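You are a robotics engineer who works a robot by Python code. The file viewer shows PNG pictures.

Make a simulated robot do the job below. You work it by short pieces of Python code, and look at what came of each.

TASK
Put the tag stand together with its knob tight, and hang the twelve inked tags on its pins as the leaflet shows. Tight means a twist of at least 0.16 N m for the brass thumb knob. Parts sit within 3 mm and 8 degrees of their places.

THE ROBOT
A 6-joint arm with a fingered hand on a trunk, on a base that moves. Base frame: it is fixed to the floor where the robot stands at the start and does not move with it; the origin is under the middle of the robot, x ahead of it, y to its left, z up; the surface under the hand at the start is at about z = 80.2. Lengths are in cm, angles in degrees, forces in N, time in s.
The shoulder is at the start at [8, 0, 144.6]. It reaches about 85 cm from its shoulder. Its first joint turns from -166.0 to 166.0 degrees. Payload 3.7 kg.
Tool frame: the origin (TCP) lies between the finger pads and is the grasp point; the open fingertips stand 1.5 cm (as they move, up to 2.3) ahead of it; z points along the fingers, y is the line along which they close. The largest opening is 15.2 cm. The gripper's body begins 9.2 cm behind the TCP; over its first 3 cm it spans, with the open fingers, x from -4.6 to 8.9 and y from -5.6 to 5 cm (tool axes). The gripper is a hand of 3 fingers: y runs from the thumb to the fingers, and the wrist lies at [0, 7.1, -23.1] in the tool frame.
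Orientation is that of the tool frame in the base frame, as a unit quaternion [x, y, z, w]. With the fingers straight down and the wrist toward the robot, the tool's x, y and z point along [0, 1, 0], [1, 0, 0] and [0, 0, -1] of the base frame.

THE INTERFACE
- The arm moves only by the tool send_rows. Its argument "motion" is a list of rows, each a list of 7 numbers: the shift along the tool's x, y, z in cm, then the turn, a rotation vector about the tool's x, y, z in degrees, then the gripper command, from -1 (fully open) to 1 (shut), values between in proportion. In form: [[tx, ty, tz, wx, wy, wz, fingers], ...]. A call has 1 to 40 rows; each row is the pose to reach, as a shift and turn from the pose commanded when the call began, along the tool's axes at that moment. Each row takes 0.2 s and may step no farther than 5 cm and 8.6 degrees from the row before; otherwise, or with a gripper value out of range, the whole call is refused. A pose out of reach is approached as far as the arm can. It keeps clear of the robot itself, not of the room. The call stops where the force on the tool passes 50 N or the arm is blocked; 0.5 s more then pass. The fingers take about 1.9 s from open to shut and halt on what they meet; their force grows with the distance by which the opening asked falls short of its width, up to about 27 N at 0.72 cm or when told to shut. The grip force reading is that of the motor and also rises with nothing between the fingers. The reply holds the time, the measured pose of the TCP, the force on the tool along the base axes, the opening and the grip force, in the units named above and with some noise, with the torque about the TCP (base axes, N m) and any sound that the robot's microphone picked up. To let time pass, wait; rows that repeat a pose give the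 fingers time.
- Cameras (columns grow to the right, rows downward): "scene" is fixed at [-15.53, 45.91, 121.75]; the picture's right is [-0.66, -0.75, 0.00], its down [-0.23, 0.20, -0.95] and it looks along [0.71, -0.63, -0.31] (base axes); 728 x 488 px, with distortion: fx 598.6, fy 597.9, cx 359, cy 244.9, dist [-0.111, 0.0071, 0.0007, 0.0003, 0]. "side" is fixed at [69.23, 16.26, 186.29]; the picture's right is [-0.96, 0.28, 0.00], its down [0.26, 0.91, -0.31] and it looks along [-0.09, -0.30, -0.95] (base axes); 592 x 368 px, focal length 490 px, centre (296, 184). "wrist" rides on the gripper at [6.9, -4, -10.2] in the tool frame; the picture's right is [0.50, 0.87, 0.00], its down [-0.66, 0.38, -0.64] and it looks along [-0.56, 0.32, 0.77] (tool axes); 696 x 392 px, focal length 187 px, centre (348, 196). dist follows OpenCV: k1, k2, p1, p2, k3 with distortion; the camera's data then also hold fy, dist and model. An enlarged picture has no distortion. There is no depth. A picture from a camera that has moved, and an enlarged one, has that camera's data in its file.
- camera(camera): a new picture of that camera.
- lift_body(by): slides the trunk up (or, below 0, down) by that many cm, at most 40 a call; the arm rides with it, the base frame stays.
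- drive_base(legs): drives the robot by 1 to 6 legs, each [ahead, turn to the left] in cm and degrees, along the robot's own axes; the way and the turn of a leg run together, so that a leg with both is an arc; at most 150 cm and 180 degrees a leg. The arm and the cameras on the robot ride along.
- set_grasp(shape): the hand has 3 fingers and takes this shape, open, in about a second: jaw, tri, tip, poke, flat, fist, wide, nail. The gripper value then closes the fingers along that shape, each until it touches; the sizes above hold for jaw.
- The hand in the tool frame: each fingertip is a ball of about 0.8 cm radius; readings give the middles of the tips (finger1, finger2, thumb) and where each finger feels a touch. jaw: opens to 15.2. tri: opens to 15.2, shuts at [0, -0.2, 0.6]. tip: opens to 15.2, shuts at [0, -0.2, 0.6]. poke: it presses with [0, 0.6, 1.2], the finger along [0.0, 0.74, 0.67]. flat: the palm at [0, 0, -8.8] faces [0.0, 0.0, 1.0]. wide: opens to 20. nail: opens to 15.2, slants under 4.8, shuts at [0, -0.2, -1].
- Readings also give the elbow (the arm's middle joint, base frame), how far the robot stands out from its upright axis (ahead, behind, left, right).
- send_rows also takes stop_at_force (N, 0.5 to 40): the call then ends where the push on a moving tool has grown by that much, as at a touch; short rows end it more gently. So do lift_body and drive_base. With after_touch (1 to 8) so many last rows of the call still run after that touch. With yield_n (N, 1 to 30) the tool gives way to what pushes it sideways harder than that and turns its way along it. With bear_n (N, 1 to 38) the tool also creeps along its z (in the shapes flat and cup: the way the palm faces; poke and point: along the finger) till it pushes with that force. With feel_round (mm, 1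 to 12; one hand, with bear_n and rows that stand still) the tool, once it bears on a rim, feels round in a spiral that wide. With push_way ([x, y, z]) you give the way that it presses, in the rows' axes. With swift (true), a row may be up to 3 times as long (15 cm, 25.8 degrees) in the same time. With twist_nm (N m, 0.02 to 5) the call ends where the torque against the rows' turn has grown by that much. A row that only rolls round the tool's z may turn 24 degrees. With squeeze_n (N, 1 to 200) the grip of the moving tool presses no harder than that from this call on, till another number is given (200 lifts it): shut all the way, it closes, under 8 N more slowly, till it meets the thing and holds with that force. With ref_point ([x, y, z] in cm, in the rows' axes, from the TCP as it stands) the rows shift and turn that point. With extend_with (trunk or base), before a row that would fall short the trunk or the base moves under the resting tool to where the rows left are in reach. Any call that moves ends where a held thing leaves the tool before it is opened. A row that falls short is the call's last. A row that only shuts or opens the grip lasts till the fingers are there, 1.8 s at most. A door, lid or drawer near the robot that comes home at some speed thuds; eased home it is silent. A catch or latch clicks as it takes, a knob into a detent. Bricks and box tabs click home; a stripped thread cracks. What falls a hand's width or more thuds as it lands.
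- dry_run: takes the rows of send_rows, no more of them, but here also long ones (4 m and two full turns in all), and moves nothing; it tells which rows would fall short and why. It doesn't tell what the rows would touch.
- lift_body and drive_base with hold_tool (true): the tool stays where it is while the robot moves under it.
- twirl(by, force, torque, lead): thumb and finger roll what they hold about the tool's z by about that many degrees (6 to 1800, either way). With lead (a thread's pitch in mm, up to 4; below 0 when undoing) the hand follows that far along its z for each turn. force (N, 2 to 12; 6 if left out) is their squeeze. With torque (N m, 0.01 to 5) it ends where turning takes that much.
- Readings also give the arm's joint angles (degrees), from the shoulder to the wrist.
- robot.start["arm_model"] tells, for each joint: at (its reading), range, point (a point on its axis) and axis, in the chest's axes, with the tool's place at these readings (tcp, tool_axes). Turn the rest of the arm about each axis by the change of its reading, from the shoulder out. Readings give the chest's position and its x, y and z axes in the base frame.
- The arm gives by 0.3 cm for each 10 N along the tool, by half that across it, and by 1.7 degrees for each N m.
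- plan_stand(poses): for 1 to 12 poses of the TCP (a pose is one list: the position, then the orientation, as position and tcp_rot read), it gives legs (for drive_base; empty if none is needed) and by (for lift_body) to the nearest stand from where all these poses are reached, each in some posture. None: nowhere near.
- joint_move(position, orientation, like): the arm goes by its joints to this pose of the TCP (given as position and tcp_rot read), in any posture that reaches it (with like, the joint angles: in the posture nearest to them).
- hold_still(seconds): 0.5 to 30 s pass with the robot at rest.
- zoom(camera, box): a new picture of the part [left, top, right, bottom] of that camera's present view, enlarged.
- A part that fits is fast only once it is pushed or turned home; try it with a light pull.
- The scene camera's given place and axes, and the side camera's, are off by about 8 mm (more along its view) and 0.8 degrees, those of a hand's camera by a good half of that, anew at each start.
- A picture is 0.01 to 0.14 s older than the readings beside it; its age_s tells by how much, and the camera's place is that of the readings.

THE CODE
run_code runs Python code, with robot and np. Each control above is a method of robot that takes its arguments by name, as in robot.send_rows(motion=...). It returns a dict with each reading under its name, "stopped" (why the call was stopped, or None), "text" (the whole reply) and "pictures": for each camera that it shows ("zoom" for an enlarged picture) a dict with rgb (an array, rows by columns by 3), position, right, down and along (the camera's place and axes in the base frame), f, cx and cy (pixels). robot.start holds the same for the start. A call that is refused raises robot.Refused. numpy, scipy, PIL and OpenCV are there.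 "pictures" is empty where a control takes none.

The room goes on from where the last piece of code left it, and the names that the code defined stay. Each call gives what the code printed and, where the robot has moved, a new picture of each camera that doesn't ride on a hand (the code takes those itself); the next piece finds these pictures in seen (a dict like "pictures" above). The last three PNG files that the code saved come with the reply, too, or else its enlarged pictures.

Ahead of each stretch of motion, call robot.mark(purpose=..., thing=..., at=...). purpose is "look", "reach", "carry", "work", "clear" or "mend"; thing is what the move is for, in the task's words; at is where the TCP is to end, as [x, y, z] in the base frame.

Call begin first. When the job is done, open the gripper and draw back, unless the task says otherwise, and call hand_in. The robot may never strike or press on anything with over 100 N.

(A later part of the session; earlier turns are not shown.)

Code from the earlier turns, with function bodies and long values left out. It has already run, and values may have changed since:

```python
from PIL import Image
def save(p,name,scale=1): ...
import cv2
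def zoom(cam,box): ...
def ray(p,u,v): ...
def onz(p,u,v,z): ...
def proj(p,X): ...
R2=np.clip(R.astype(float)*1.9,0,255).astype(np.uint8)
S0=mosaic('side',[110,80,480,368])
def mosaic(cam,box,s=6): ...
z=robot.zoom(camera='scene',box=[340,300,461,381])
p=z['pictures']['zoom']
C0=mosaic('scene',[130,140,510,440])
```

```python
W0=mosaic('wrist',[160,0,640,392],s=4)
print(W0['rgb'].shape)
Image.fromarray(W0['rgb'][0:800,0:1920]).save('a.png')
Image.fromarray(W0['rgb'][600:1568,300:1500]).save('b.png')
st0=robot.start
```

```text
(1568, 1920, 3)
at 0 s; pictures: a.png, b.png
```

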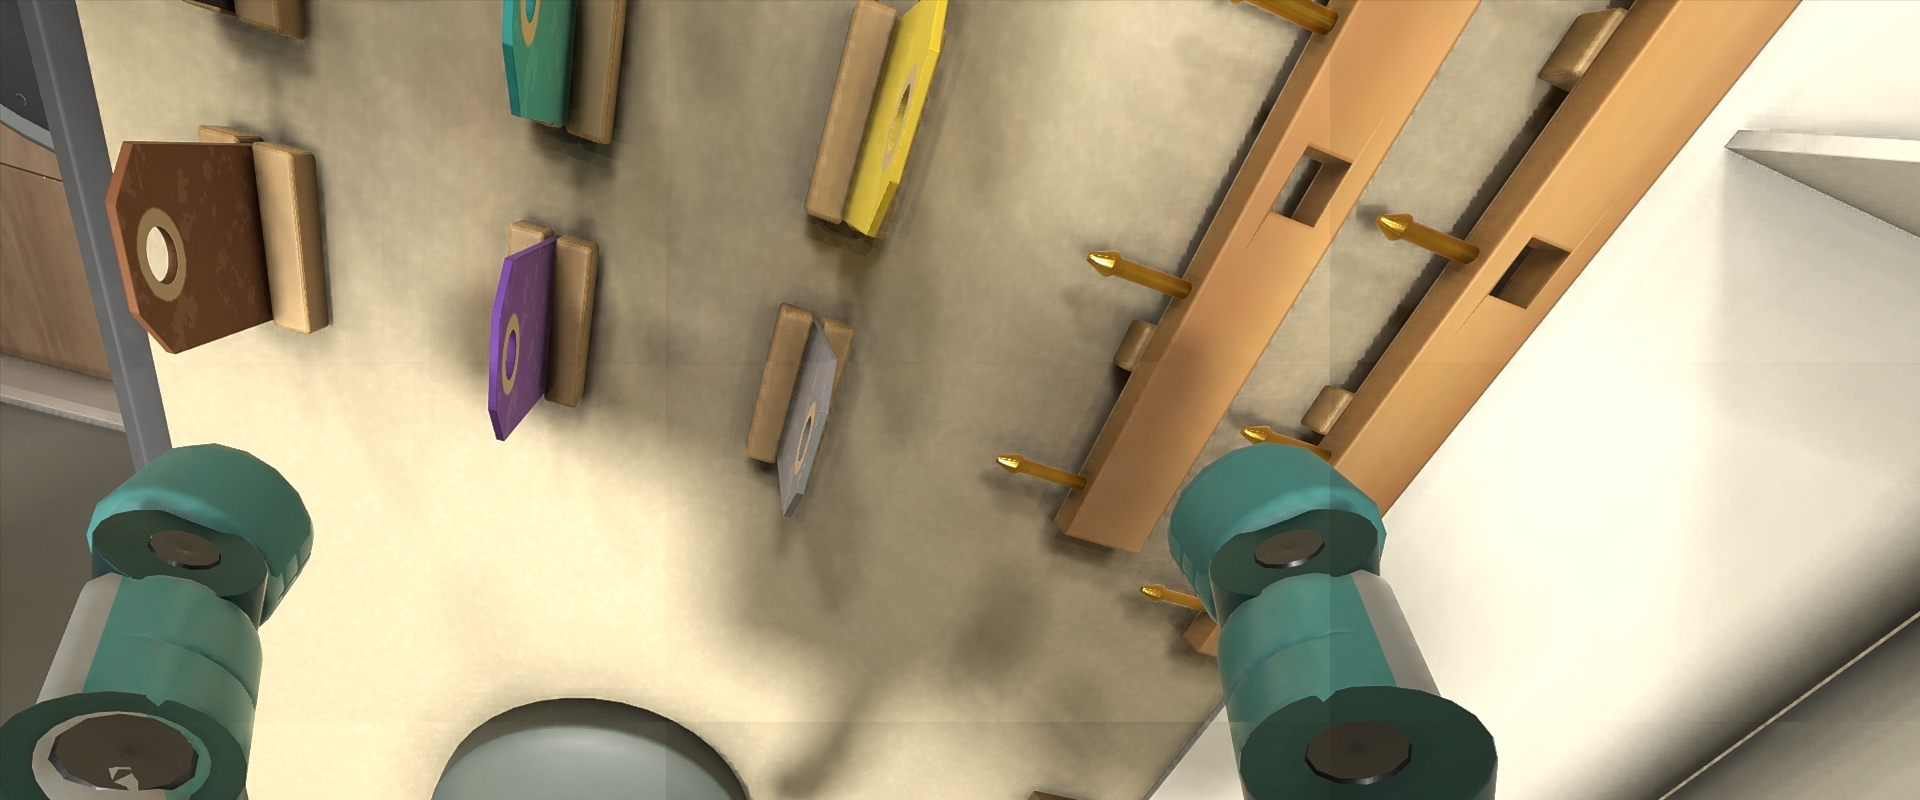

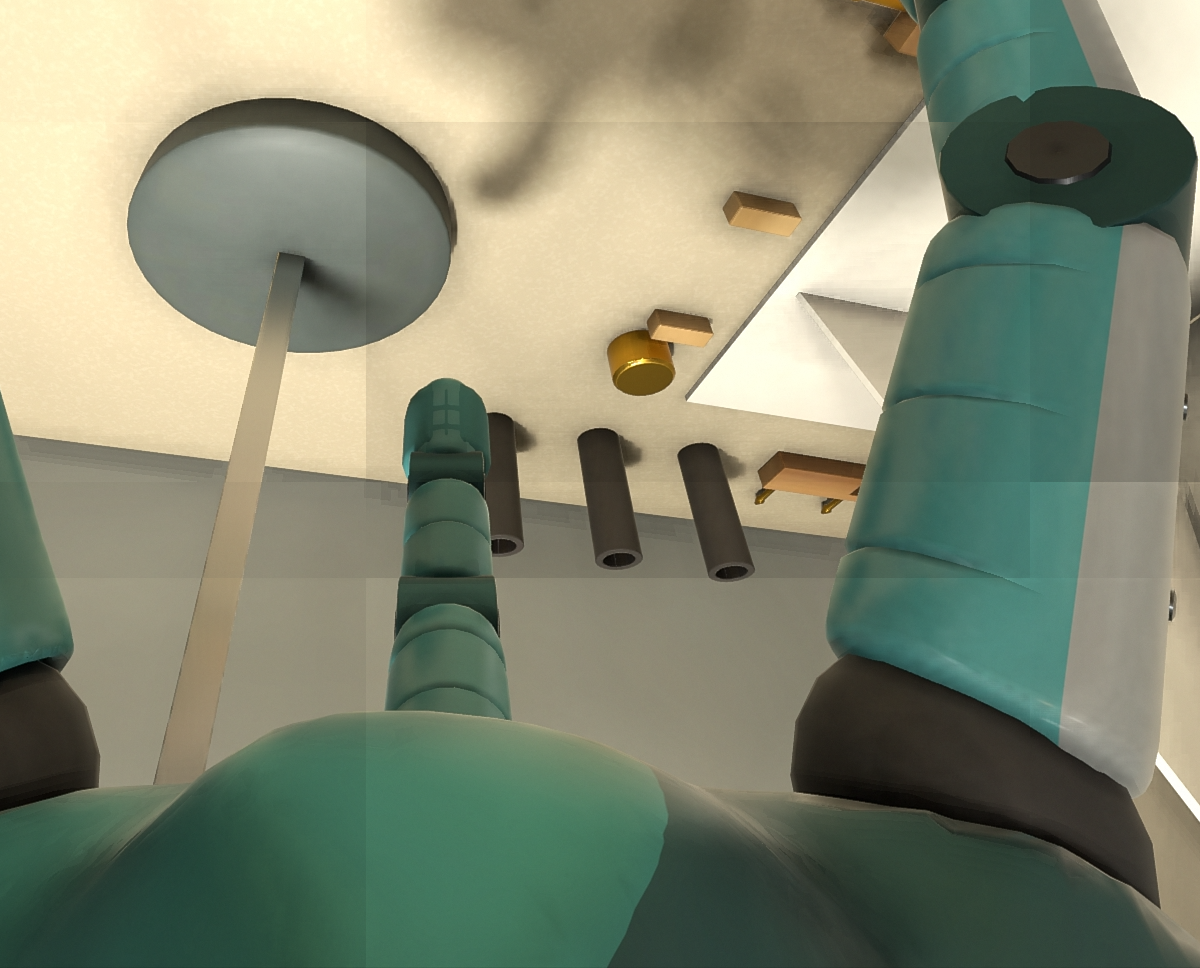

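```python
from scipy.optimize import least_squares
from scipy.spatial.transform import Rotation as Rot
np.set_printoptions(precision=2,suppress=True,linewidth=150)
obs=[]
def add(name,view,off,uv): obs.append((name,view,np.array(uv,float)+off))
Sa,Sb,Ca,Cb,Wa,Wb=[np.array(o) for o in [(0,200),(900,700),(600,0),(0,800),(0,0),(300,600)]]
for n,uv in dict(stud=(1298,89),sp1=(836,201),sp2=(696,277),sp3=(555,353),knob=(840,473)).items(): add(n,'S0',Sa,uv)
for n,uv in dict(stud=(902,97),sp3=(489,517),knob=(517,747)).items(): add(n,'C0',Ca,uv)
for n,uv in dict(sp1=(502,544),sp2=(618,558),sp3=(731,571),knob=(643,377)).items(): add(n,'W0',Wb,uv)
for n,uv in dict(hL=(291,643),hM=(432,555),L0=(247,374),L1=(313,482),L2=(379,592),L3=(447,705),L4=(517,820),M0=(417,345),M1=(484,452),M2=(552,562),M3=(622,674),
  brown=(846,75),black=(929,196),orange=(1018,321),pink=(1108,455),purple=(703,161),teal=(785,287),blue=(870,414),red=(960,548),grey=(549,249),yellow=(635,378),green=(720,511),white=(805,645),corner=(1198,493)).items(): add(n,'S0',Sb,uv)
for n,uv in dict(hL=(422,220),hM=(582,274),L0=(765,158),L1=(649,213),L2=(524,272),L3=(389,336),L4=(243,405),M3=(486,433),
  brown=(1452,288),black=(1325,372),orange=(1182,467),pink=(1022,572),purple=(1233,224),teal=(1099,301),blue=(950,389),red=(785,484),grey=(1029,164),yellow=(890,237),green=(737,317),white=(567,405),corner=(1071,921)).items(): add(n,'C0',Cb,uv)
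for n,uv in dict(hL=(1529,273),hM=(1311,185),L0=(1140,590),L1=(1241,432),L2=(1376,220),M0=(996,460),M1=(1087,258),brown=(160,254),purple=(511,354),grey=(806,440),yellow=(899,128)).items(): add(n,'W0',Wa,uv)
views={'S0':S0,'C0':C0,'W0':W0}
def tri(rays):
    A=np.zeros((3,3));b=np.zeros(3)
    for o,d in rays:
        M=np.eye(3)-np.outer(d,d);A+=M;b+=M@o
    return np.linalg.solve(A,b)
def corr(p,c):
    Rm=Rot.from_rotvec(np.radians(c[3:6])).as_matrix()
    q=dict(p);q['position']=p['position']+c[:3]
    for k in('right','down','along'):q[k]=Rm@p[k]
    return q
names=sorted({o[0] for o in obs})
names=[n for n in names if sum(o[0]==n for o in obs)>1]
X0=np.array([tri([(views[v]['position'],ray(views[v],*uv)) for m,v,uv in obs if m==n]) for n in names])
tagn='brown black orange pink purple teal blue red grey yellow green white'.split()
def res(x):
    cs=x[:18].reshape(3,6);X=x[18:].reshape(-1,3)
    V={k:corr(views[k],c) for k,c in zip(['S0','C0','W0'],cs)}
    r=[]
    for n,v,uv in obs:
        if n in names: r+=list((proj(V[v],X[names.index(n)])-uv)/2)
    r+=list(cs[0]/.5)+list(cs[1]/.5)+list(cs[2]/.28)
    zs=np.array([X[names.index(n),2] for n in tagn]); r+=list((zs-zs.mean())/.03)
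    zs=np.array([X[names.index(n),2] for n in names if n[0] in 'LM']); r+=list((zs-zs.mean())/.03)
    zs=np.array([X[names.index(n),2] for n in ('sp1','sp2','sp3')]); r+=list((zs-zs.mean())/.03)
    r.append((X[names.index('corner'),2]-80.2)/.2)
    return np.array(r)
s=least_squares(res,np.r_[np.zeros(18),X0.ravel()],loss='soft_l1')
print(s.x[:18].reshape(3,6),np.sqrt(np.mean(res(s.x)**2)))
PT={n:x for n,x in zip(names,s.x[18:].reshape(-1,3))}
for n in names:print(n,PT[n],X0[names.index(n)])
V={k:corr(views[k],c) for k,c in zip(['S0','C0','W0'],s.x[:18].reshape(3,6))}
```

```text
[[ 0.34 -0.38  0.59 -0.58 -0.14  0.45]
 [ 0.27 -0.11 -0.53 -0.21  0.51  0.03]
 [-0.2   0.14 -0.11  0.07 -0.1  -0.04]] 0.44965864638071307
L0 [63.97 -2.03 81.89] [63.25 -1.19 83.24]
L1 [62.78  2.29 81.9 ] [62.24  2.97 83.07]
L2 [61.61  6.61 81.9 ] [61.24  7.17 82.88]
L3 [60.45 10.93 81.9 ] [59.8  12.04 83.41]
L4 [59.27 15.23 81.9 ] [58.69 16.26 83.42]
M0 [57.82 -1.36 81.9 ] [57.38 -0.47 83.1 ]
M1 [56.64  2.95 81.9 ] [56.42  3.68 81.88]
M3 [54.31 11.58 81.9 ] [53.75 12.7  83.37]
black [39.16 -1.02 85.21] [38.67  0.39 86.4 ]
blue [43.81  5.75 85.21] [43.33  6.99 86.46]
brown [40.41 -6.   85.23] [40.45 -5.16 86.11]
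corner [32.25 11.19 80.25] [31.91 12.4  81.55]
green [49.85  7.43 85.22] [49.32  8.63 86.55]
grey [52.62 -2.78 85.22] [52.3  -1.93 86.49]
hL [65.12  7.58 82.43] [64.68  8.1  83.41]
hM [59.53  6.1  82.45] [59.18  6.62 83.43]
knob [ 70.99 -19.6   82.  ] [ 69.72 -17.97  83.59]
orange [37.75  4.09 85.21] [37.32  5.39 86.41]
pink [36.39  9.23 85.21] [36.02 10.46 86.41]
purple [46.54 -4.38 85.21] [46.4  -3.5  86.35]
red [42.43 10.85 85.22] [42.   12.02 86.5 ]
sp1 [ 68.56 -28.34  86.61] [ 67.5  -26.14  87.84]
sp2 [ 74.2  -26.82  86.61] [ 72.98 -24.92  87.62]
sp3 [ 79.84 -25.26  86.61] [ 78.36 -23.58  87.91]
stud [ 54.2  -20.03 105.02] [ 53.33 -18.47 105.93]
teal [45.17  0.68 85.22] [44.62  2.04 86.52]
white [48.54 12.48 85.21] [48.08 13.57 86.52]
yellow [51.25  2.3  85.21] [51.04  2.95 86.2 ]
at 0 s; pictures: none, as the robot has not moved
```

```python
d=PT['L4']-PT['L0'];th=np.arctan2(-d[0],d[1]);print(np.degrees(th),np.linalg.norm(d)/4)
d=PT['M3']-PT['M0'];print(np.degrees(np.arctan2(-d[0],d[1])))
d=PT['pink']-PT['brown'];print(np.degrees(np.arctan2(-d[0],d[1])))
U=np.array([np.cos(th),np.sin(th),0]);Vv=np.array([-np.sin(th),np.cos(th),0]);Z=np.array([0,0,1.])
def B(X): return np.array([X@U,X@Vv,X[2]])
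def iB(b): return b[0]*U+b[1]*Vv+b[2]*Z
for n in names:print(n,B(PT[n]))
def oz(v,off,uv,z): return B(onz(V[v],*(np.array(uv)+off),z))
print('long',[oz('S0',Sb,uv,82.44) for uv in [(117,410),(170,378),(473,890),(418,924)]])
print('mid',[oz('S0',Sb,uv,82.44) for uv in [(287,381),(339,349),(581,740),(527,774)]])
print('hole',[oz('S0',Sb,uv,82.44) for uv in [(270,637),(297,621),(312,648),(285,665)]])
print('short',[oz('S0',Sa,uv,81.4) for uv in [(197,583),(225,635),(349,502),(326,525),(333,540),(204,512),(311,456)]])
print('shortC',[oz('C0',Ca,uv,81.4) for uv in [(375,654),(414,637),(262,614),(278,610),(294,614),(278,619)]], oz('C0',Ca,(375,677),80.2))
print('post top',[oz('S0',Sa,uv,104.2) for uv in [(1275,96),(1293,119),(1318,104)]])
print('post topC',[oz('C0',Ca,uv,104.2) for uv in [(876,131),(906,134),(926,130)]])
print('post botC',[oz('C0',Ca,uv,82.0) for uv in [(864,884),(893,892),(910,884)]])
print('base C',[oz('C0',Ca,uv,80.2) for uv in [(675,955),(880,1036),(1097,955)]])
print('sp',[oz('S0',Sa,uv,86.61) for uv in [(807,201),(866,201),(817,201),(856,201)]])
print('sp bottom',[oz('C0',Ca,uv,80.2) for uv in [(461,692),(523,692),(492,699)]])
print('knob',[oz('S0',Sa,uv,81.9) for uv in [(803,474),(877,474)]])
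print('leaflet base',oz('S0',Sa,(714,471),80.4),oz('S0',Sb,(404,993),80.4),oz('S0',Sa,(249,722),80.4))
print('board',oz('S0',Sa,(77,492),80.2))
print('blocks',[oz('S0',Sa,uv,81.2) for uv in [(814,548),(875,516),(887,538),(826,570),(907,708),(970,674)]])
def tr(*a): return B(tri([(V[v]['position'],ray(V[v],*uv)) for v,uv in a]))
Z0=zoom('scene',[60,110,300,270]);save(Z0,'a.png',1.5)
Image.fromarray(S0['rgb'][250:400,1230:1380]).resize((900,900),Image.LANCZOS).save('b.png')
```

```text
15.217128366294483 4.472195654870583
15.175687592625357
14.797620921779478
L0 [ 61.19 -18.75  81.89]
L1 [ 61.18 -14.27  81.9 ]
L2 [61.19 -9.8  81.9 ]
L3 [61.2  -5.32 81.9 ]
L4 [61.19 -0.86 81.9 ]
M0 [ 55.44 -16.49  81.9 ]
M1 [ 55.43 -12.02  81.9 ]
M3 [55.45 -3.08 81.9 ]
black [ 37.52 -11.26  85.21]
blue [43.79 -5.95 85.21]
brown [ 37.42 -16.4   85.23]
corner [34.05  2.34 80.25]
green [50.06 -5.91 85.22]
grey [ 50.05 -16.49  85.22]
hL [64.82 -9.78 82.43]
hM [59.04 -9.74 82.45]
knob [ 63.35 -37.55  82.  ]
orange [37.5  -5.96 85.21]
pink [37.54 -0.64 85.21]
purple [ 43.76 -16.44  85.21]
red [43.79 -0.66 85.22]
sp1 [ 58.72 -45.34  86.61]
sp2 [ 64.56 -45.36  86.61]
sp3 [ 70.41 -45.33  86.61]
stud [ 47.04 -33.56 105.02]
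teal [ 43.76 -11.2   85.22]
white [50.11 -0.69 85.21]
yellow [ 50.06 -11.23  85.21]
long [array([ 65.91, -19.9 ,  82.44]), array([ 63.71, -19.92,  82.44]), array([63.73,  0.28, 82.44]), array([65.9 ,  0.25, 82.44])]
mid [array([ 60.18, -17.68,  82.44]), array([ 57.99, -17.71,  82.44]), array([57.93, -1.95, 82.44]), array([60.13, -1.96, 82.44])]
hole [array([ 65.31, -10.37,  82.44]), array([ 64.22, -10.35,  82.44]), array([64.25, -9.3 , 82.44]), array([65.35, -9.29, 82.44])]
short [array([ 85.99, -46.3 ,  81.4 ]), array([ 85.95, -43.95,  81.4 ]), array([ 79.73, -46.24,  81.4 ]), array([ 80.87, -45.87,  81.4 ]), array([ 80.9 , -45.21,  81.4 ]), array([ 84.59, -48.69,  81.4 ]), array([ 80.16, -48.63,  81.4 ])]
shortC [array([ 74.23, -43.59,  81.4 ]), array([ 74.31, -45.86,  81.4 ]), array([ 80.47, -44.8 ,  81.4 ]), array([ 80.31, -45.49,  81.4 ]), array([ 79.53, -45.46,  81.4 ]), array([ 79.61, -44.68,  81.4 ])] [ 74.91 -44.37  80.2 ]
post top [array([ 47.54, -34.02, 104.2 ]), array([ 47.48, -33.08, 104.2 ]), array([ 46.55, -33.11, 104.2 ])]
post topC [array([ 47.34, -32.76, 104.2 ]), array([ 46.46, -32.85, 104.2 ]), array([ 46.34, -33.68, 104.2 ])]
post botC [array([ 48.07, -34.01,  82.  ]), array([ 47.06, -33.97,  82.  ]), array([ 46.98, -34.77,  82.  ])]
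base C [array([ 52.01, -30.09,  80.2 ]), array([ 44.19, -28.69,  80.2 ]), array([ 41.98, -37.01,  80.2 ])]
sp [array([ 59.6 , -45.91,  86.61]), array([ 57.73, -44.79,  86.61]), array([ 59.28, -45.72,  86.61]), array([ 58.04, -44.98,  86.61])]
sp bottom [array([ 71.42, -44.83,  80.2 ]), array([ 69.65, -46.07,  80.2 ]), array([ 70.08, -44.86,  80.2 ])]
knob [array([ 64.55, -38.27,  81.9 ]), array([ 62.16, -36.84,  81.9 ])]
leaflet base [ 67.31 -40.62  80.4 ] [67.39  1.95 80.4 ] [ 86.75 -40.86  80.4 ]
board [ 88.56 -52.43  80.2 ]
blocks [array([ 65.56, -35.74,  81.2 ]), array([ 62.98, -35.65,  81.2 ]), array([ 63.02, -34.67,  81.2 ]), array([ 65.59, -34.75,  81.2 ]), array([ 65.58, -28.6 ,  81.2 ]), array([ 62.95, -28.53,  81.2 ])]
at 0 s; pictures: a.png, b.png
```

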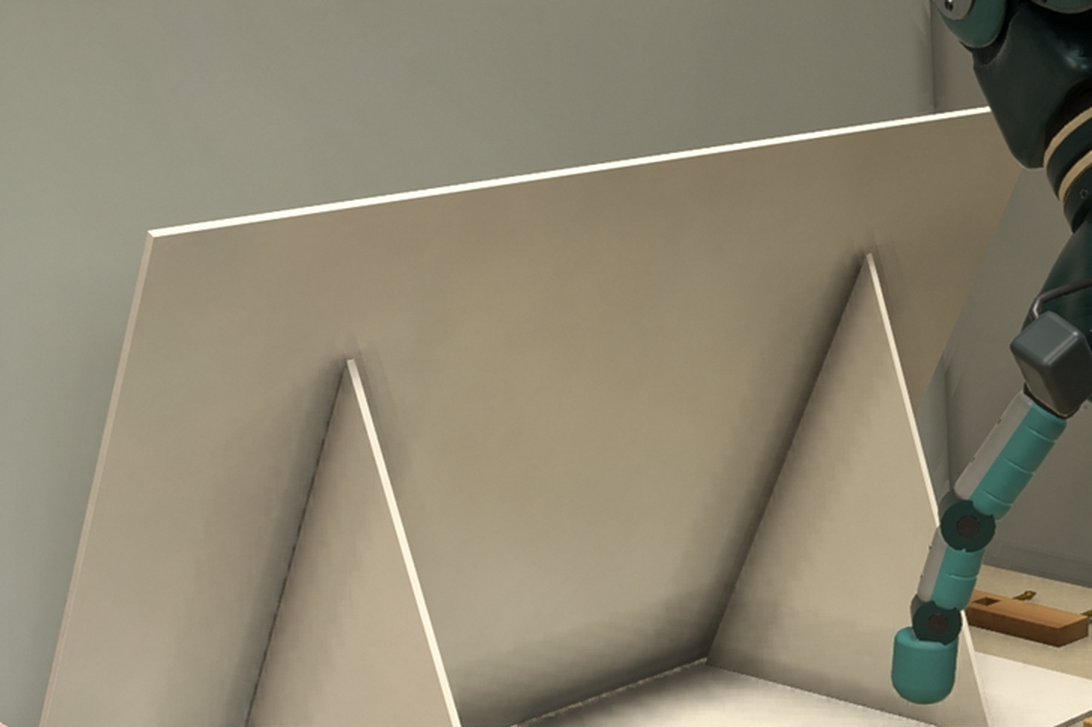

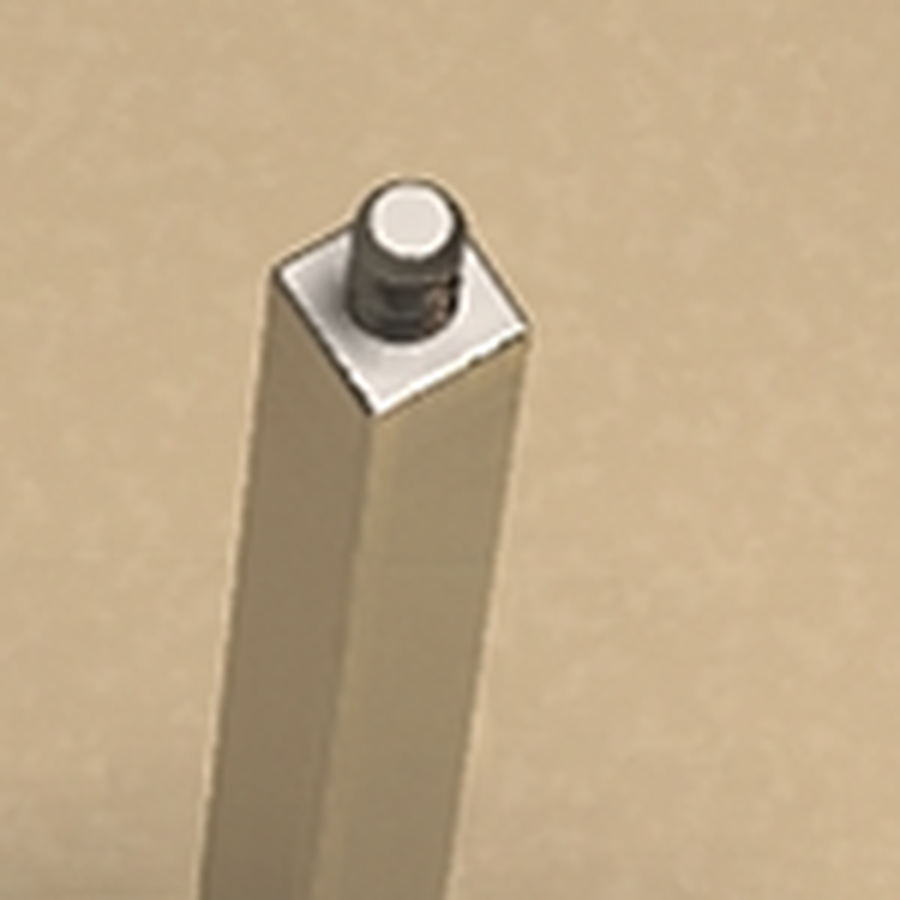

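```python
import time
C1=mosaic('scene',[0,0,728,488],s=2)
V['C1']=corr(C1,s.x[6:12])
S1=mosaic('side',[0,0,592,368],s=2.5)
V['S1']=corr(S1,s.x[0:6])
save(C1,'a.png');save(S1,'b.png')
```

```text
at 0 s; pictures: a.png, b.png
```

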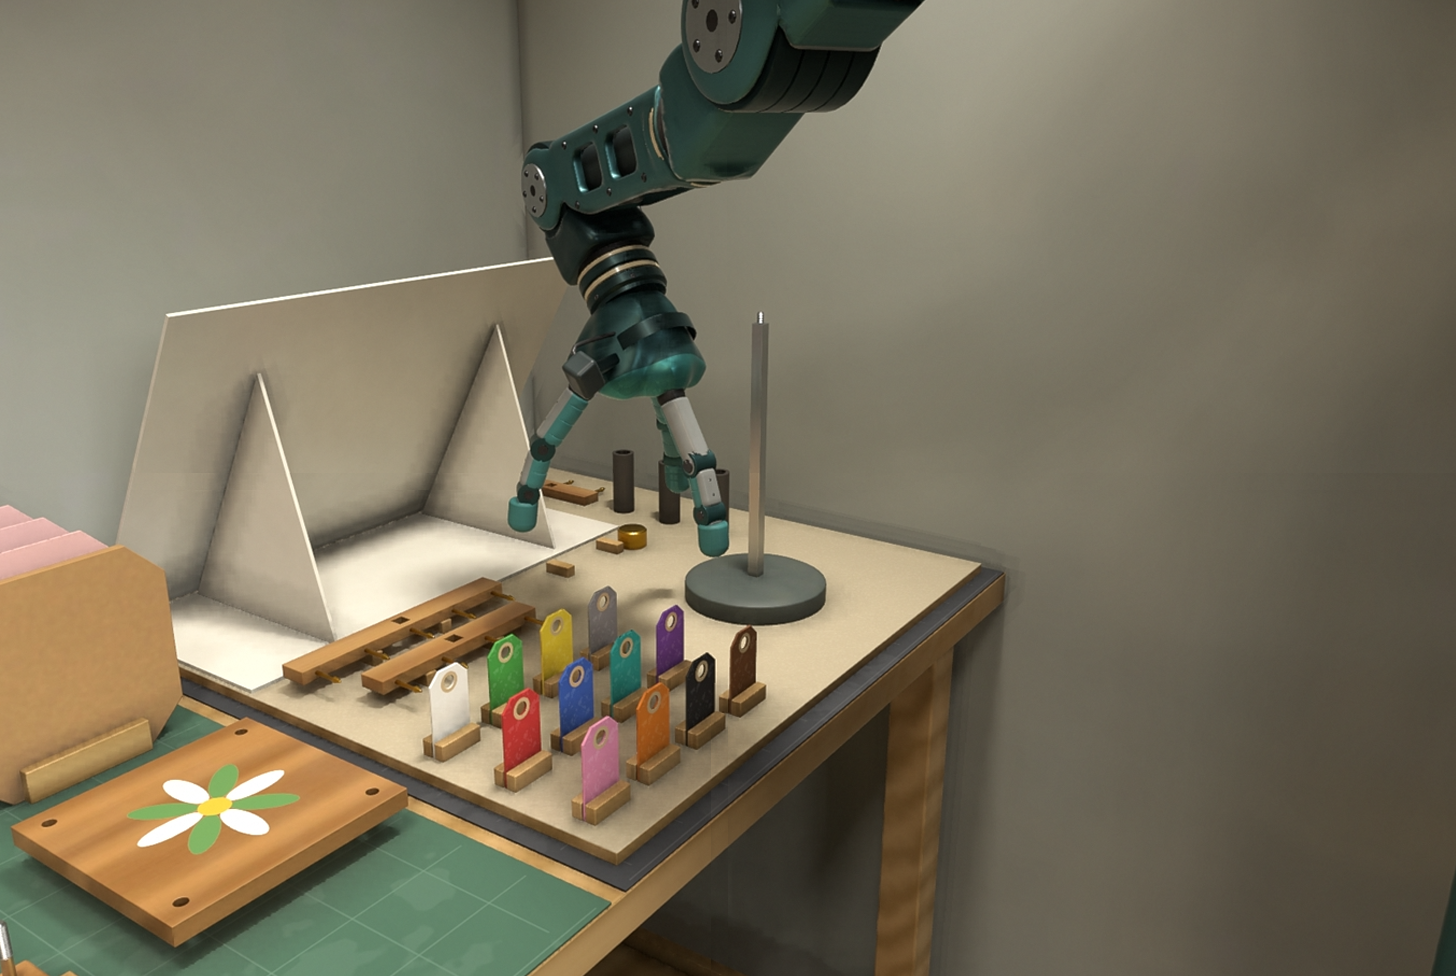

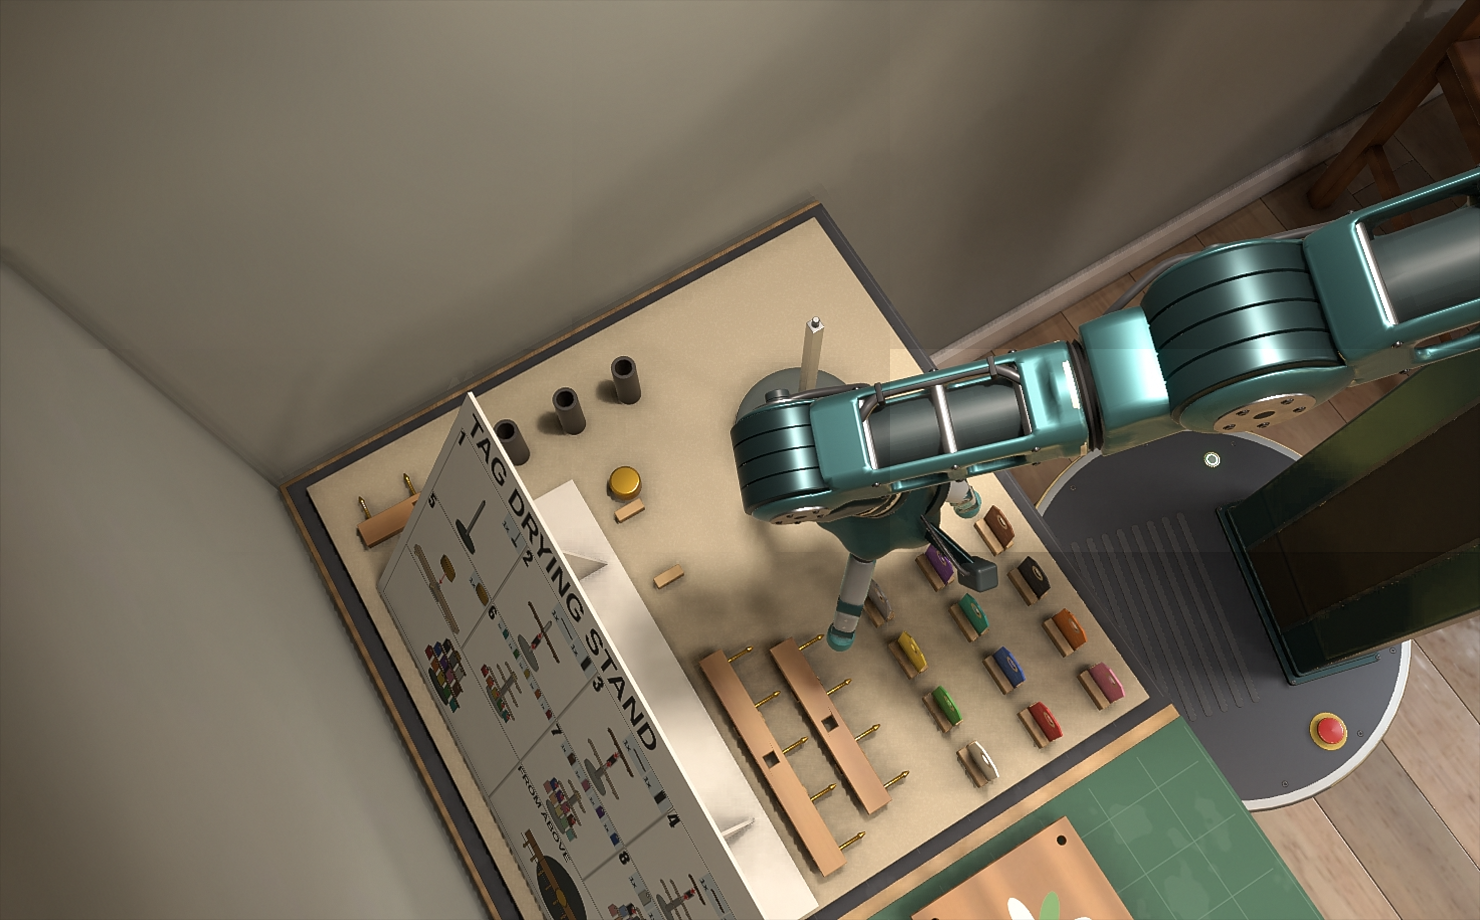

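```python
o=np.zeros(2)
print('table corners',oz('S1',o,(821,203),79.2),oz('S1',o,(279,488),79.2),oz('C1',o,(1004,573),79.2),oz('S1',o,(1171,705),79.2))
def onv(v,uv,val,ax=1):
    p=V[v];d=B(ray(p,*uv));c=B(p['position']);return c+d*(val-c[ax])/d[ax]
print('leaflet top',onv('S1',(470,394),-40.75),onv('C1',(167,315),1.9))
print('rib',onv('C1',(499,324),-33.2),oz('C1',o,(553,546),80.4),oz('C1',o,(332,639),80.4),onv('C1',(260,374),-5.6))
print('wall foot',oz('S1',o,(1100,290),0),oz('S1',o,(1310,175),0))
print('base',[onz(V['S1'],*uv,25) for uv in [(1035,508),(1240,432),(1410,660),(1250,808)]],[onz(V['S1'],*uv,25) for uv in [(1218,510),(1293,684),(1378,658)]])
print('leg',[onv('C1',uv,33.5,0) for uv in [(954,655),(930,900),(925,680)]],[onv('C1',uv,-48,1) for uv in [(890,720),(925,680)]])
# tag outline (pink) in its plane
print('pink',[onv('C0',np.array(uv)+Cb,37.45,0) for uv in [(969,596),(992,542),(1047,512),(1074,528),(976,822),(1012,580),(1033,562),(1022,556),(1022,588)]])
Image.fromarray(C0['rgb'][1280:1480,940:1110]).resize((1020,1200),Image.LANCZOS).save('a.png')
Image.fromarray(S0['rgb'][1480:1590,1330:1440]).resize((1100,1100),Image.LANCZOS).save('b.png')
def quat(M): return Rot.from_matrix(M).as_quat()
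def ori(az,tilt=0,taz=0):
    """fingers down, tool y at board azimuth az; then lean the hand (wrist end) toward board azimuth taz by tilt"""
    a=np.radians(az);y=np.cos(a)*U+np.sin(a)*Vv;z=-Z;x=np.cross(y,z)
    M=np.c_[x,y,z]
    t=np.radians(taz);ax=np.cross(Z,np.cos(t)*U+np.sin(t)*Vv)
    return Rot.from_rotvec(ax*np.radians(tilt)).as_matrix()@M
poses=[list(iB([78,-45.2,81.2]))+list(quat(ori(-120))),list(iB([43.8,-5,84.5]))+list(quat(ori(-120))),list(iB([47,-33.5,106]))+list(quat(ori(-120)))]
print(robot.plan_stand(poses=[[float(a) for a in p] for p in poses])['text'])
```

```text
table corners [ 32.12 -53.9   79.2 ] [ 90.94 -54.26  79.2 ] [ 32.14 -53.91  79.2 ] [32.38  3.8  79.2 ]
leaflet top [ 71.5  -40.75 106.43] [ 71.91   1.9  107.2 ]
rib [ 75.34 -33.2  101.14] [ 69.4 -32.9  80.4] [70.06 -7.21 80.4 ] [ 73.18  -5.6  101.65]
wall foot [-28.23 -52.94   0.  ] [-72.86 -52.16   0.  ]
base [array([ 18.32, -19.76,  25.  ]), array([-13.2 , -22.48,  25.  ]), array([-22.09,  13.3 ,  25.  ]), array([ 5.69, 25.07, 25.  ])] [array([ -5.78, -12.7 ,  25.  ]), array([-5.97, 12.06, 25.  ]), array([-18.15,  11.92,  25.  ])]
leg [array([ 33.5 , -46.26,  73.41]), array([ 33.5, -44.9,  47.9]), array([ 33.5 , -39.87,  73.59])] [array([ 40.17, -48.  ,  63.91]), array([ 36.84, -48.  ,  69.19])]
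pink [array([37.45,  1.07, 85.52]), array([37.45,  0.34, 86.36]), array([37.45, -1.37, 86.23]), array([37.45, -2.22, 85.49]), array([37.45,  1.06, 80.46]), array([37.45, -0.24, 85.25]), array([37.45, -0.9 , 85.34]), array([37.45, -0.56, 85.63]), array([37.45, -0.54, 84.93])]
legs: None
by: None
at 0 s; pictures: scene, side, a.png, b.png
```

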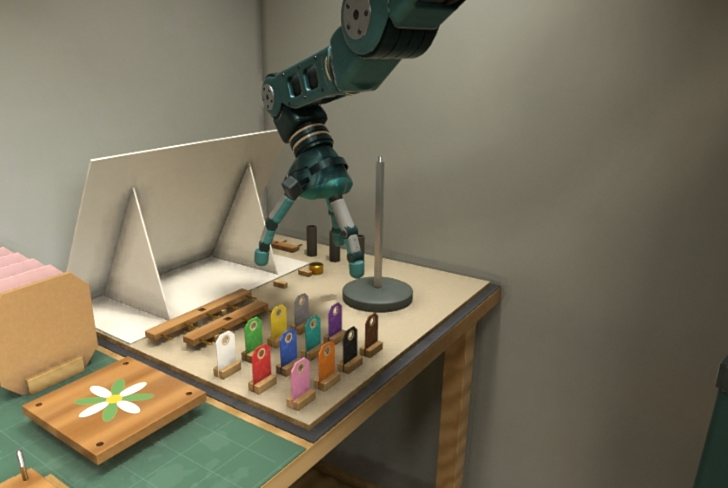

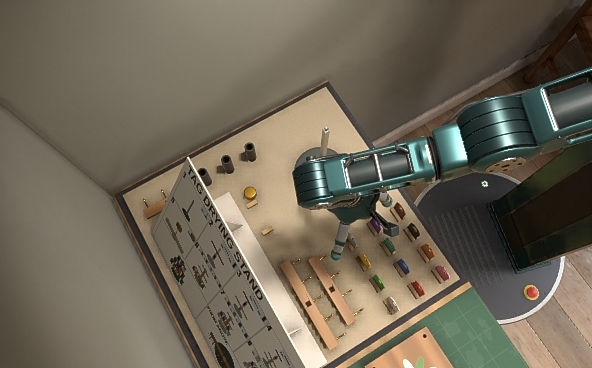

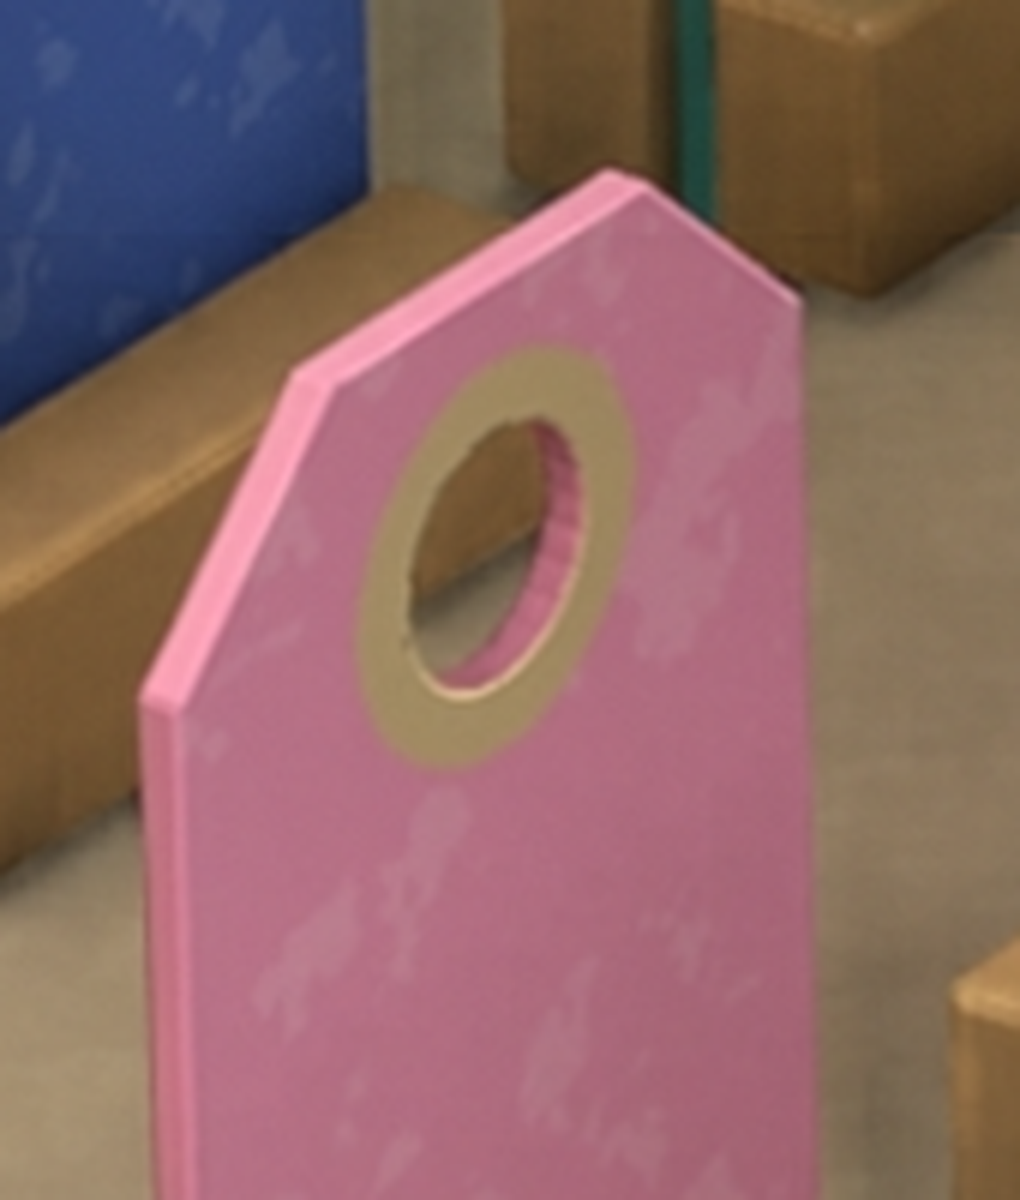

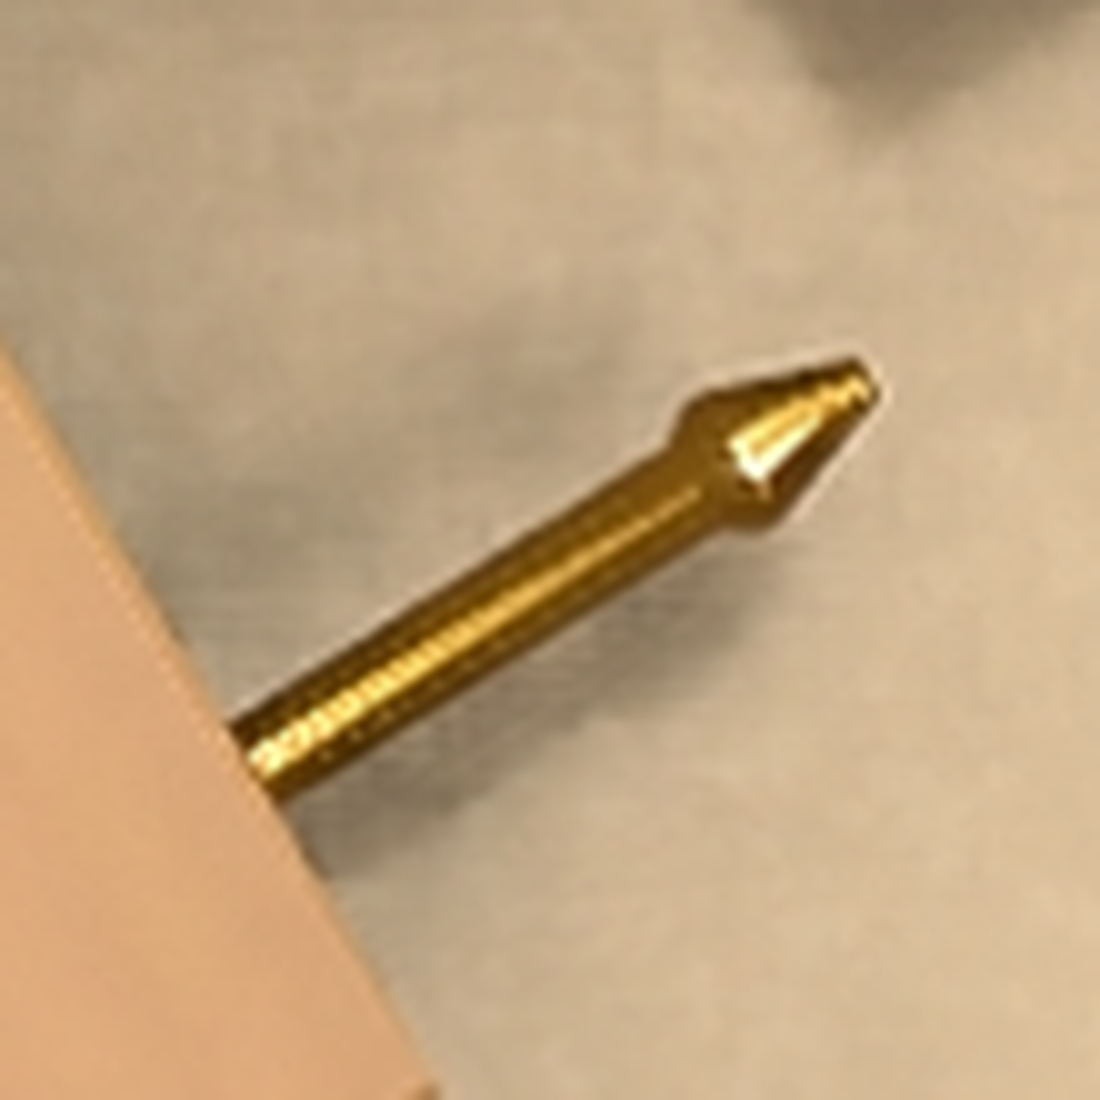

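```python
am=robot.start['arm_model']
JI=[0,1,3,4,5,6]
q0=np.array(am['at'])[JI];QR=np.array(am['range'])[JI]
JP=np.array(am['point'])[JI];JA=np.array(am['axis'])[JI];JA=JA/np.linalg.norm(JA,axis=1)[:,None]
T0=np.eye(4);T0[:3,:3]=np.array(am['tool_axes']).T;T0[:3,3]=am['tcp']
def chest(x,y,h,z):
    T=np.eye(4);T[:3,:3]=Rot.from_euler('z',h,degrees=True).as_matrix();T[:3,3]=[x,y,z];return T
def rod(a,t):
    K=np.array([[0,-a[2],a[1]],[a[2],0,-a[0]],[-a[1],a[0],0]]);return np.eye(3)+np.sin(t)*K+(1-np.cos(t))*K@K
def fk(q,C):
    T=C.copy();Ts=[]
    for i in range(6):
        Rm=rod(JA[i],np.radians(q[i]-q0[i]));E=np.eye(4);E[:3,:3]=Rm;E[:3,3]=JP[i]-Rm@JP[i]
        T=T@E;Ts.append(T)
    return T@T0,Ts
def ik(T,C,qi,it=60):
    q=np.array(qi,float)
    for k in range(it):
        F,Ts=fk(q,C)
        e=np.r_[T[:3,3]-F[:3,3],20*Rot.from_matrix(T[:3,:3]@F[:3,:3].T).as_rotvec()]
        if np.linalg.norm(e)<1e-3:break
        J=np.zeros((6,6))
        for i in range(6):
            a=Ts[i][:3,:3]@JA[i];p=Ts[i][:3,:3]@JP[i]+Ts[i][:3,3]
            J[:3,i]=np.cross(a,F[:3,3]-p);J[3:,i]=20*a
        dq=np.degrees(J.T@np.linalg.solve(J@J.T+0.05*np.eye(6),e))
        m=np.abs(dq).max()
        if m>20:dq*=20/m
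        q=np.clip(q+dq,QR[:,0],QR[:,1])
    return q,np.linalg.norm(e)
def TT(p,M): T=np.eye(4);T[:3,:3]=M;T[:3,3]=p;return T
def ap(T,p): return np.asarray(p,float)@T[:3,:3].T+T[:3,3]
def pose(r): return TT(np.array(r['position']),Rot.from_quat(r['tcp_rot']).as_matrix())
Tst=pose(st0);Cst=chest(-.09,0,0,144.61)
def circ(im,P,X,r,col=(255,0,0),off=(0,0),k=1):
    uv=(proj(P,X)-off)*k;d=np.linalg.norm(X-P['position']);dz=(X-P['position'])@P['along']
    cv2.circle(im,tuple(int(a*16) for a in uv),int(P['f']*r/dz*16*k),col,1,cv2.LINE_AA,4)
im=C0['rgb'].copy()
for t in st0['fingertips']: circ(im,V['C0'],ap(Tst,t),.8);circ(im,V['C0'],ap(Tst,t),.05)
circ(im,V['C0'],ap(Tst,[6.9,-4,-10.2]),.3)
for z in (-8.8,-10,-12,-14):
    pts=np.array([proj(V['C0'],ap(Tst,[4.6*np.cos(a),4.6*np.sin(a),z])) for a in np.linspace(0,6.28,60)])
    cv2.polylines(im,[np.int32(pts)],True,(255,255,0),1)
Image.fromarray(im[0:900,700:1500]).save('a.png')
im=C1['rgb'].copy();im2=S1['rgb'].copy()
for p,r in [(JP[2],7),(JP[3],6),(JP[4],5),((JP[3]+JP[4])/2,5.5),(JP[5],4)]:
    circ(im,V['C1'],ap(Cst,p),r);circ(im2,V['S1'],ap(Cst,p),r)
Image.fromarray(np.vstack([im[0:450,300:1100],im2[150:650,680:1480]])).save('b.png')
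# finger joints (finger1 plane) from scene view
def onplane(P,uv,p0,n):
    d=ray(P,*uv);return P['position']+d*((p0-P['position'])@n)/(d@n)
Ti=np.linalg.inv(Tst)
n=Tst[:3,:3]@np.array([.5,-.866,0]);e=np.array([.866,.5,0])
for uv in [(205,643),(248,511)]:
    X=ap(Ti,onplane(V['C0'],np.array(uv)+Ca,Tst[:3,3]+n*1.0,n));print(X@e,X[2])
for uv in [(187,756),(187,715),(355,335)]:
    X=ap(Ti,onplane(V['C0'],np.array(uv)+Ca,Tst[:3,3],n));print(X@e,X[2])
```

```text
7.943750682771252 -1.267774701506923
6.773211563309043 -4.5699740726663265
8.47762786091103 1.9990723224540545
8.430521115663389 0.9162200503808009
3.9793931617537184 -8.5951278465688
at 0 s; pictures: a.png, b.png
```

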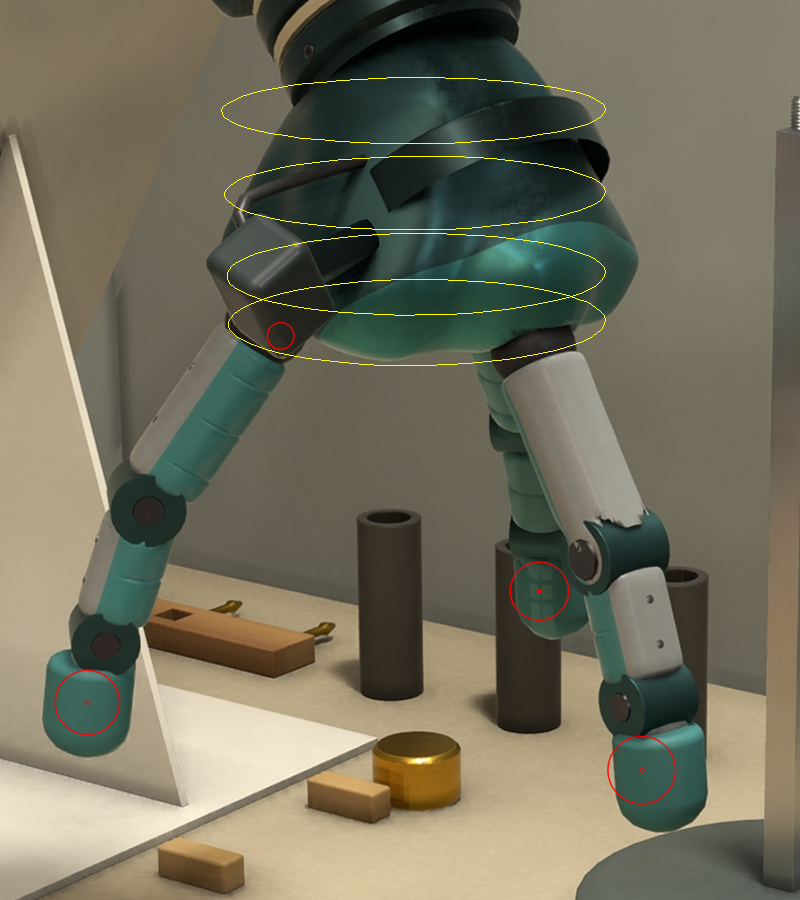

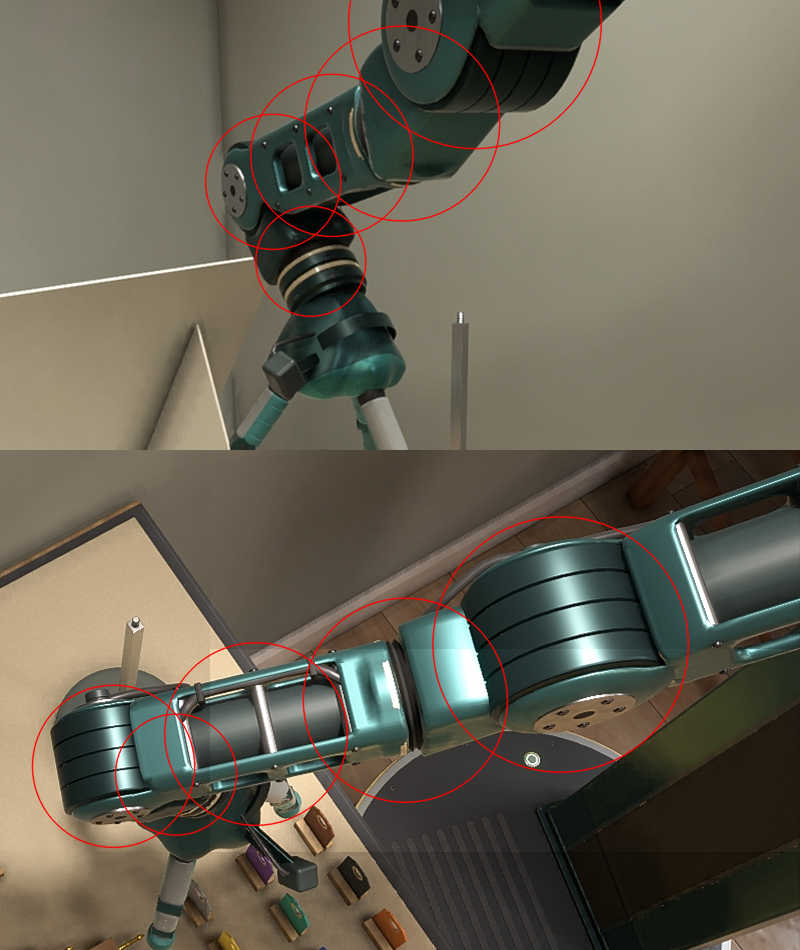

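```python
fdir={'f1':np.array([.866,.5,0]),'f2':np.array([-.866,.5,0]),'th':np.array([0,-1.,0])}
hobs=[('f1','d',1,'C0',Ca+(205,643)),('f1','m',1,'C0',Ca+(248,511)),('th','d',-1,'C0',Ca+(721,707)),('th','m',-1,'C0',Ca+(682,557)),
('th','d',-1,'W0',Wa+(185,549)),('th','m',-1,'W0',Wa+(123,753)),('f1','d',1,'W0',Wa+(1289,549)),('f1','m',1,'W0',Wa+(1358,751)),
('f1','b',0,'C0',Ca+(187,712)),('th','b',0,'C0',Ca+(761,785)),('f2','b',0,'C0',Ca+(652,600)),('f2','b',0,'W0',Wb+(446,419)),('f1','b',0,'S0',Sb+(457,351))]
def res2(x):
    r=list(res(x[:-8]))
    cs=x[:18].reshape(3,6);h=x[-8:]
    Vc={k:corr(views[k],c) for k,c in zip(['S0','C0','W0'],cs)}
    for f,j,sg,v,uv in hobs:
        e=fdir[f];n=np.cross(e,[0,0,1.])
        rr,w,z={'d':h[0:3],'m':h[3:6],'b':(h[6],0,h[7])}[j]
        X=ap(Tst,e*rr+n*w*sg+[0,0,z])
        r+=list((proj(Vc[v],X)-uv)/(3 if j!='b' else 4))
    r+=[(h[6]-8.4)/.1,(h[7]-.45)/.15]
    return np.array(r)
s2=least_squares(res2,np.r_[s.x,7.9,1,-1.3,6.8,1,-4.6,8.4,.5],loss='soft_l1')
print(s2.x[:18].reshape(3,6),s2.x[-8:]);print(res2(s2.x)[-28:])
P2={n:x for n,x in zip(names,s2.x[18:-8].reshape(-1,3))}
for n in ['stud','sp1','sp3','hL','pink','corner','knob']:print(n,B(P2[n]),P2[n]-PT[n])
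```

```text
[[ 0.23 -0.26  0.38 -0.55 -0.15  0.55]
 [ 0.56 -0.17 -0.4  -0.28  0.55  0.13]
 [-0.23  0.34  0.06  0.1  -0.27  0.11]] [ 8.18  0.75 -1.39  6.98  0.88 -4.79  8.58  0.63]
[-0.45  0.35 -0.04 -0.47 -0.22 -0.27  0.42 -0.26  0.9   0.23 -0.54  0.12  0.83 -0.11 -0.85 -0.4   0.55  0.17 -1.43 -0.13  0.07 -0.69 -0.06  0.07
  0.37  0.1   1.77  1.18]
stud [ 47.19 -33.23 105.27] [0.05 0.35 0.24]
sp1 [ 58.81 -44.93  86.93] [-0.02  0.42  0.31]
sp3 [ 70.44 -44.91  86.93] [-0.08  0.41  0.32]
hL [64.82 -9.56 82.74] [-0.06  0.21  0.31]
pink [37.66 -0.52 85.52] [0.08 0.15 0.31]
corner [34.19  2.43 80.56] [0.1  0.13 0.32]
knob [ 63.4  -37.18  82.34] [-0.05  0.37  0.34]
at 0 s; pictures: none, as the robot has not moved
```

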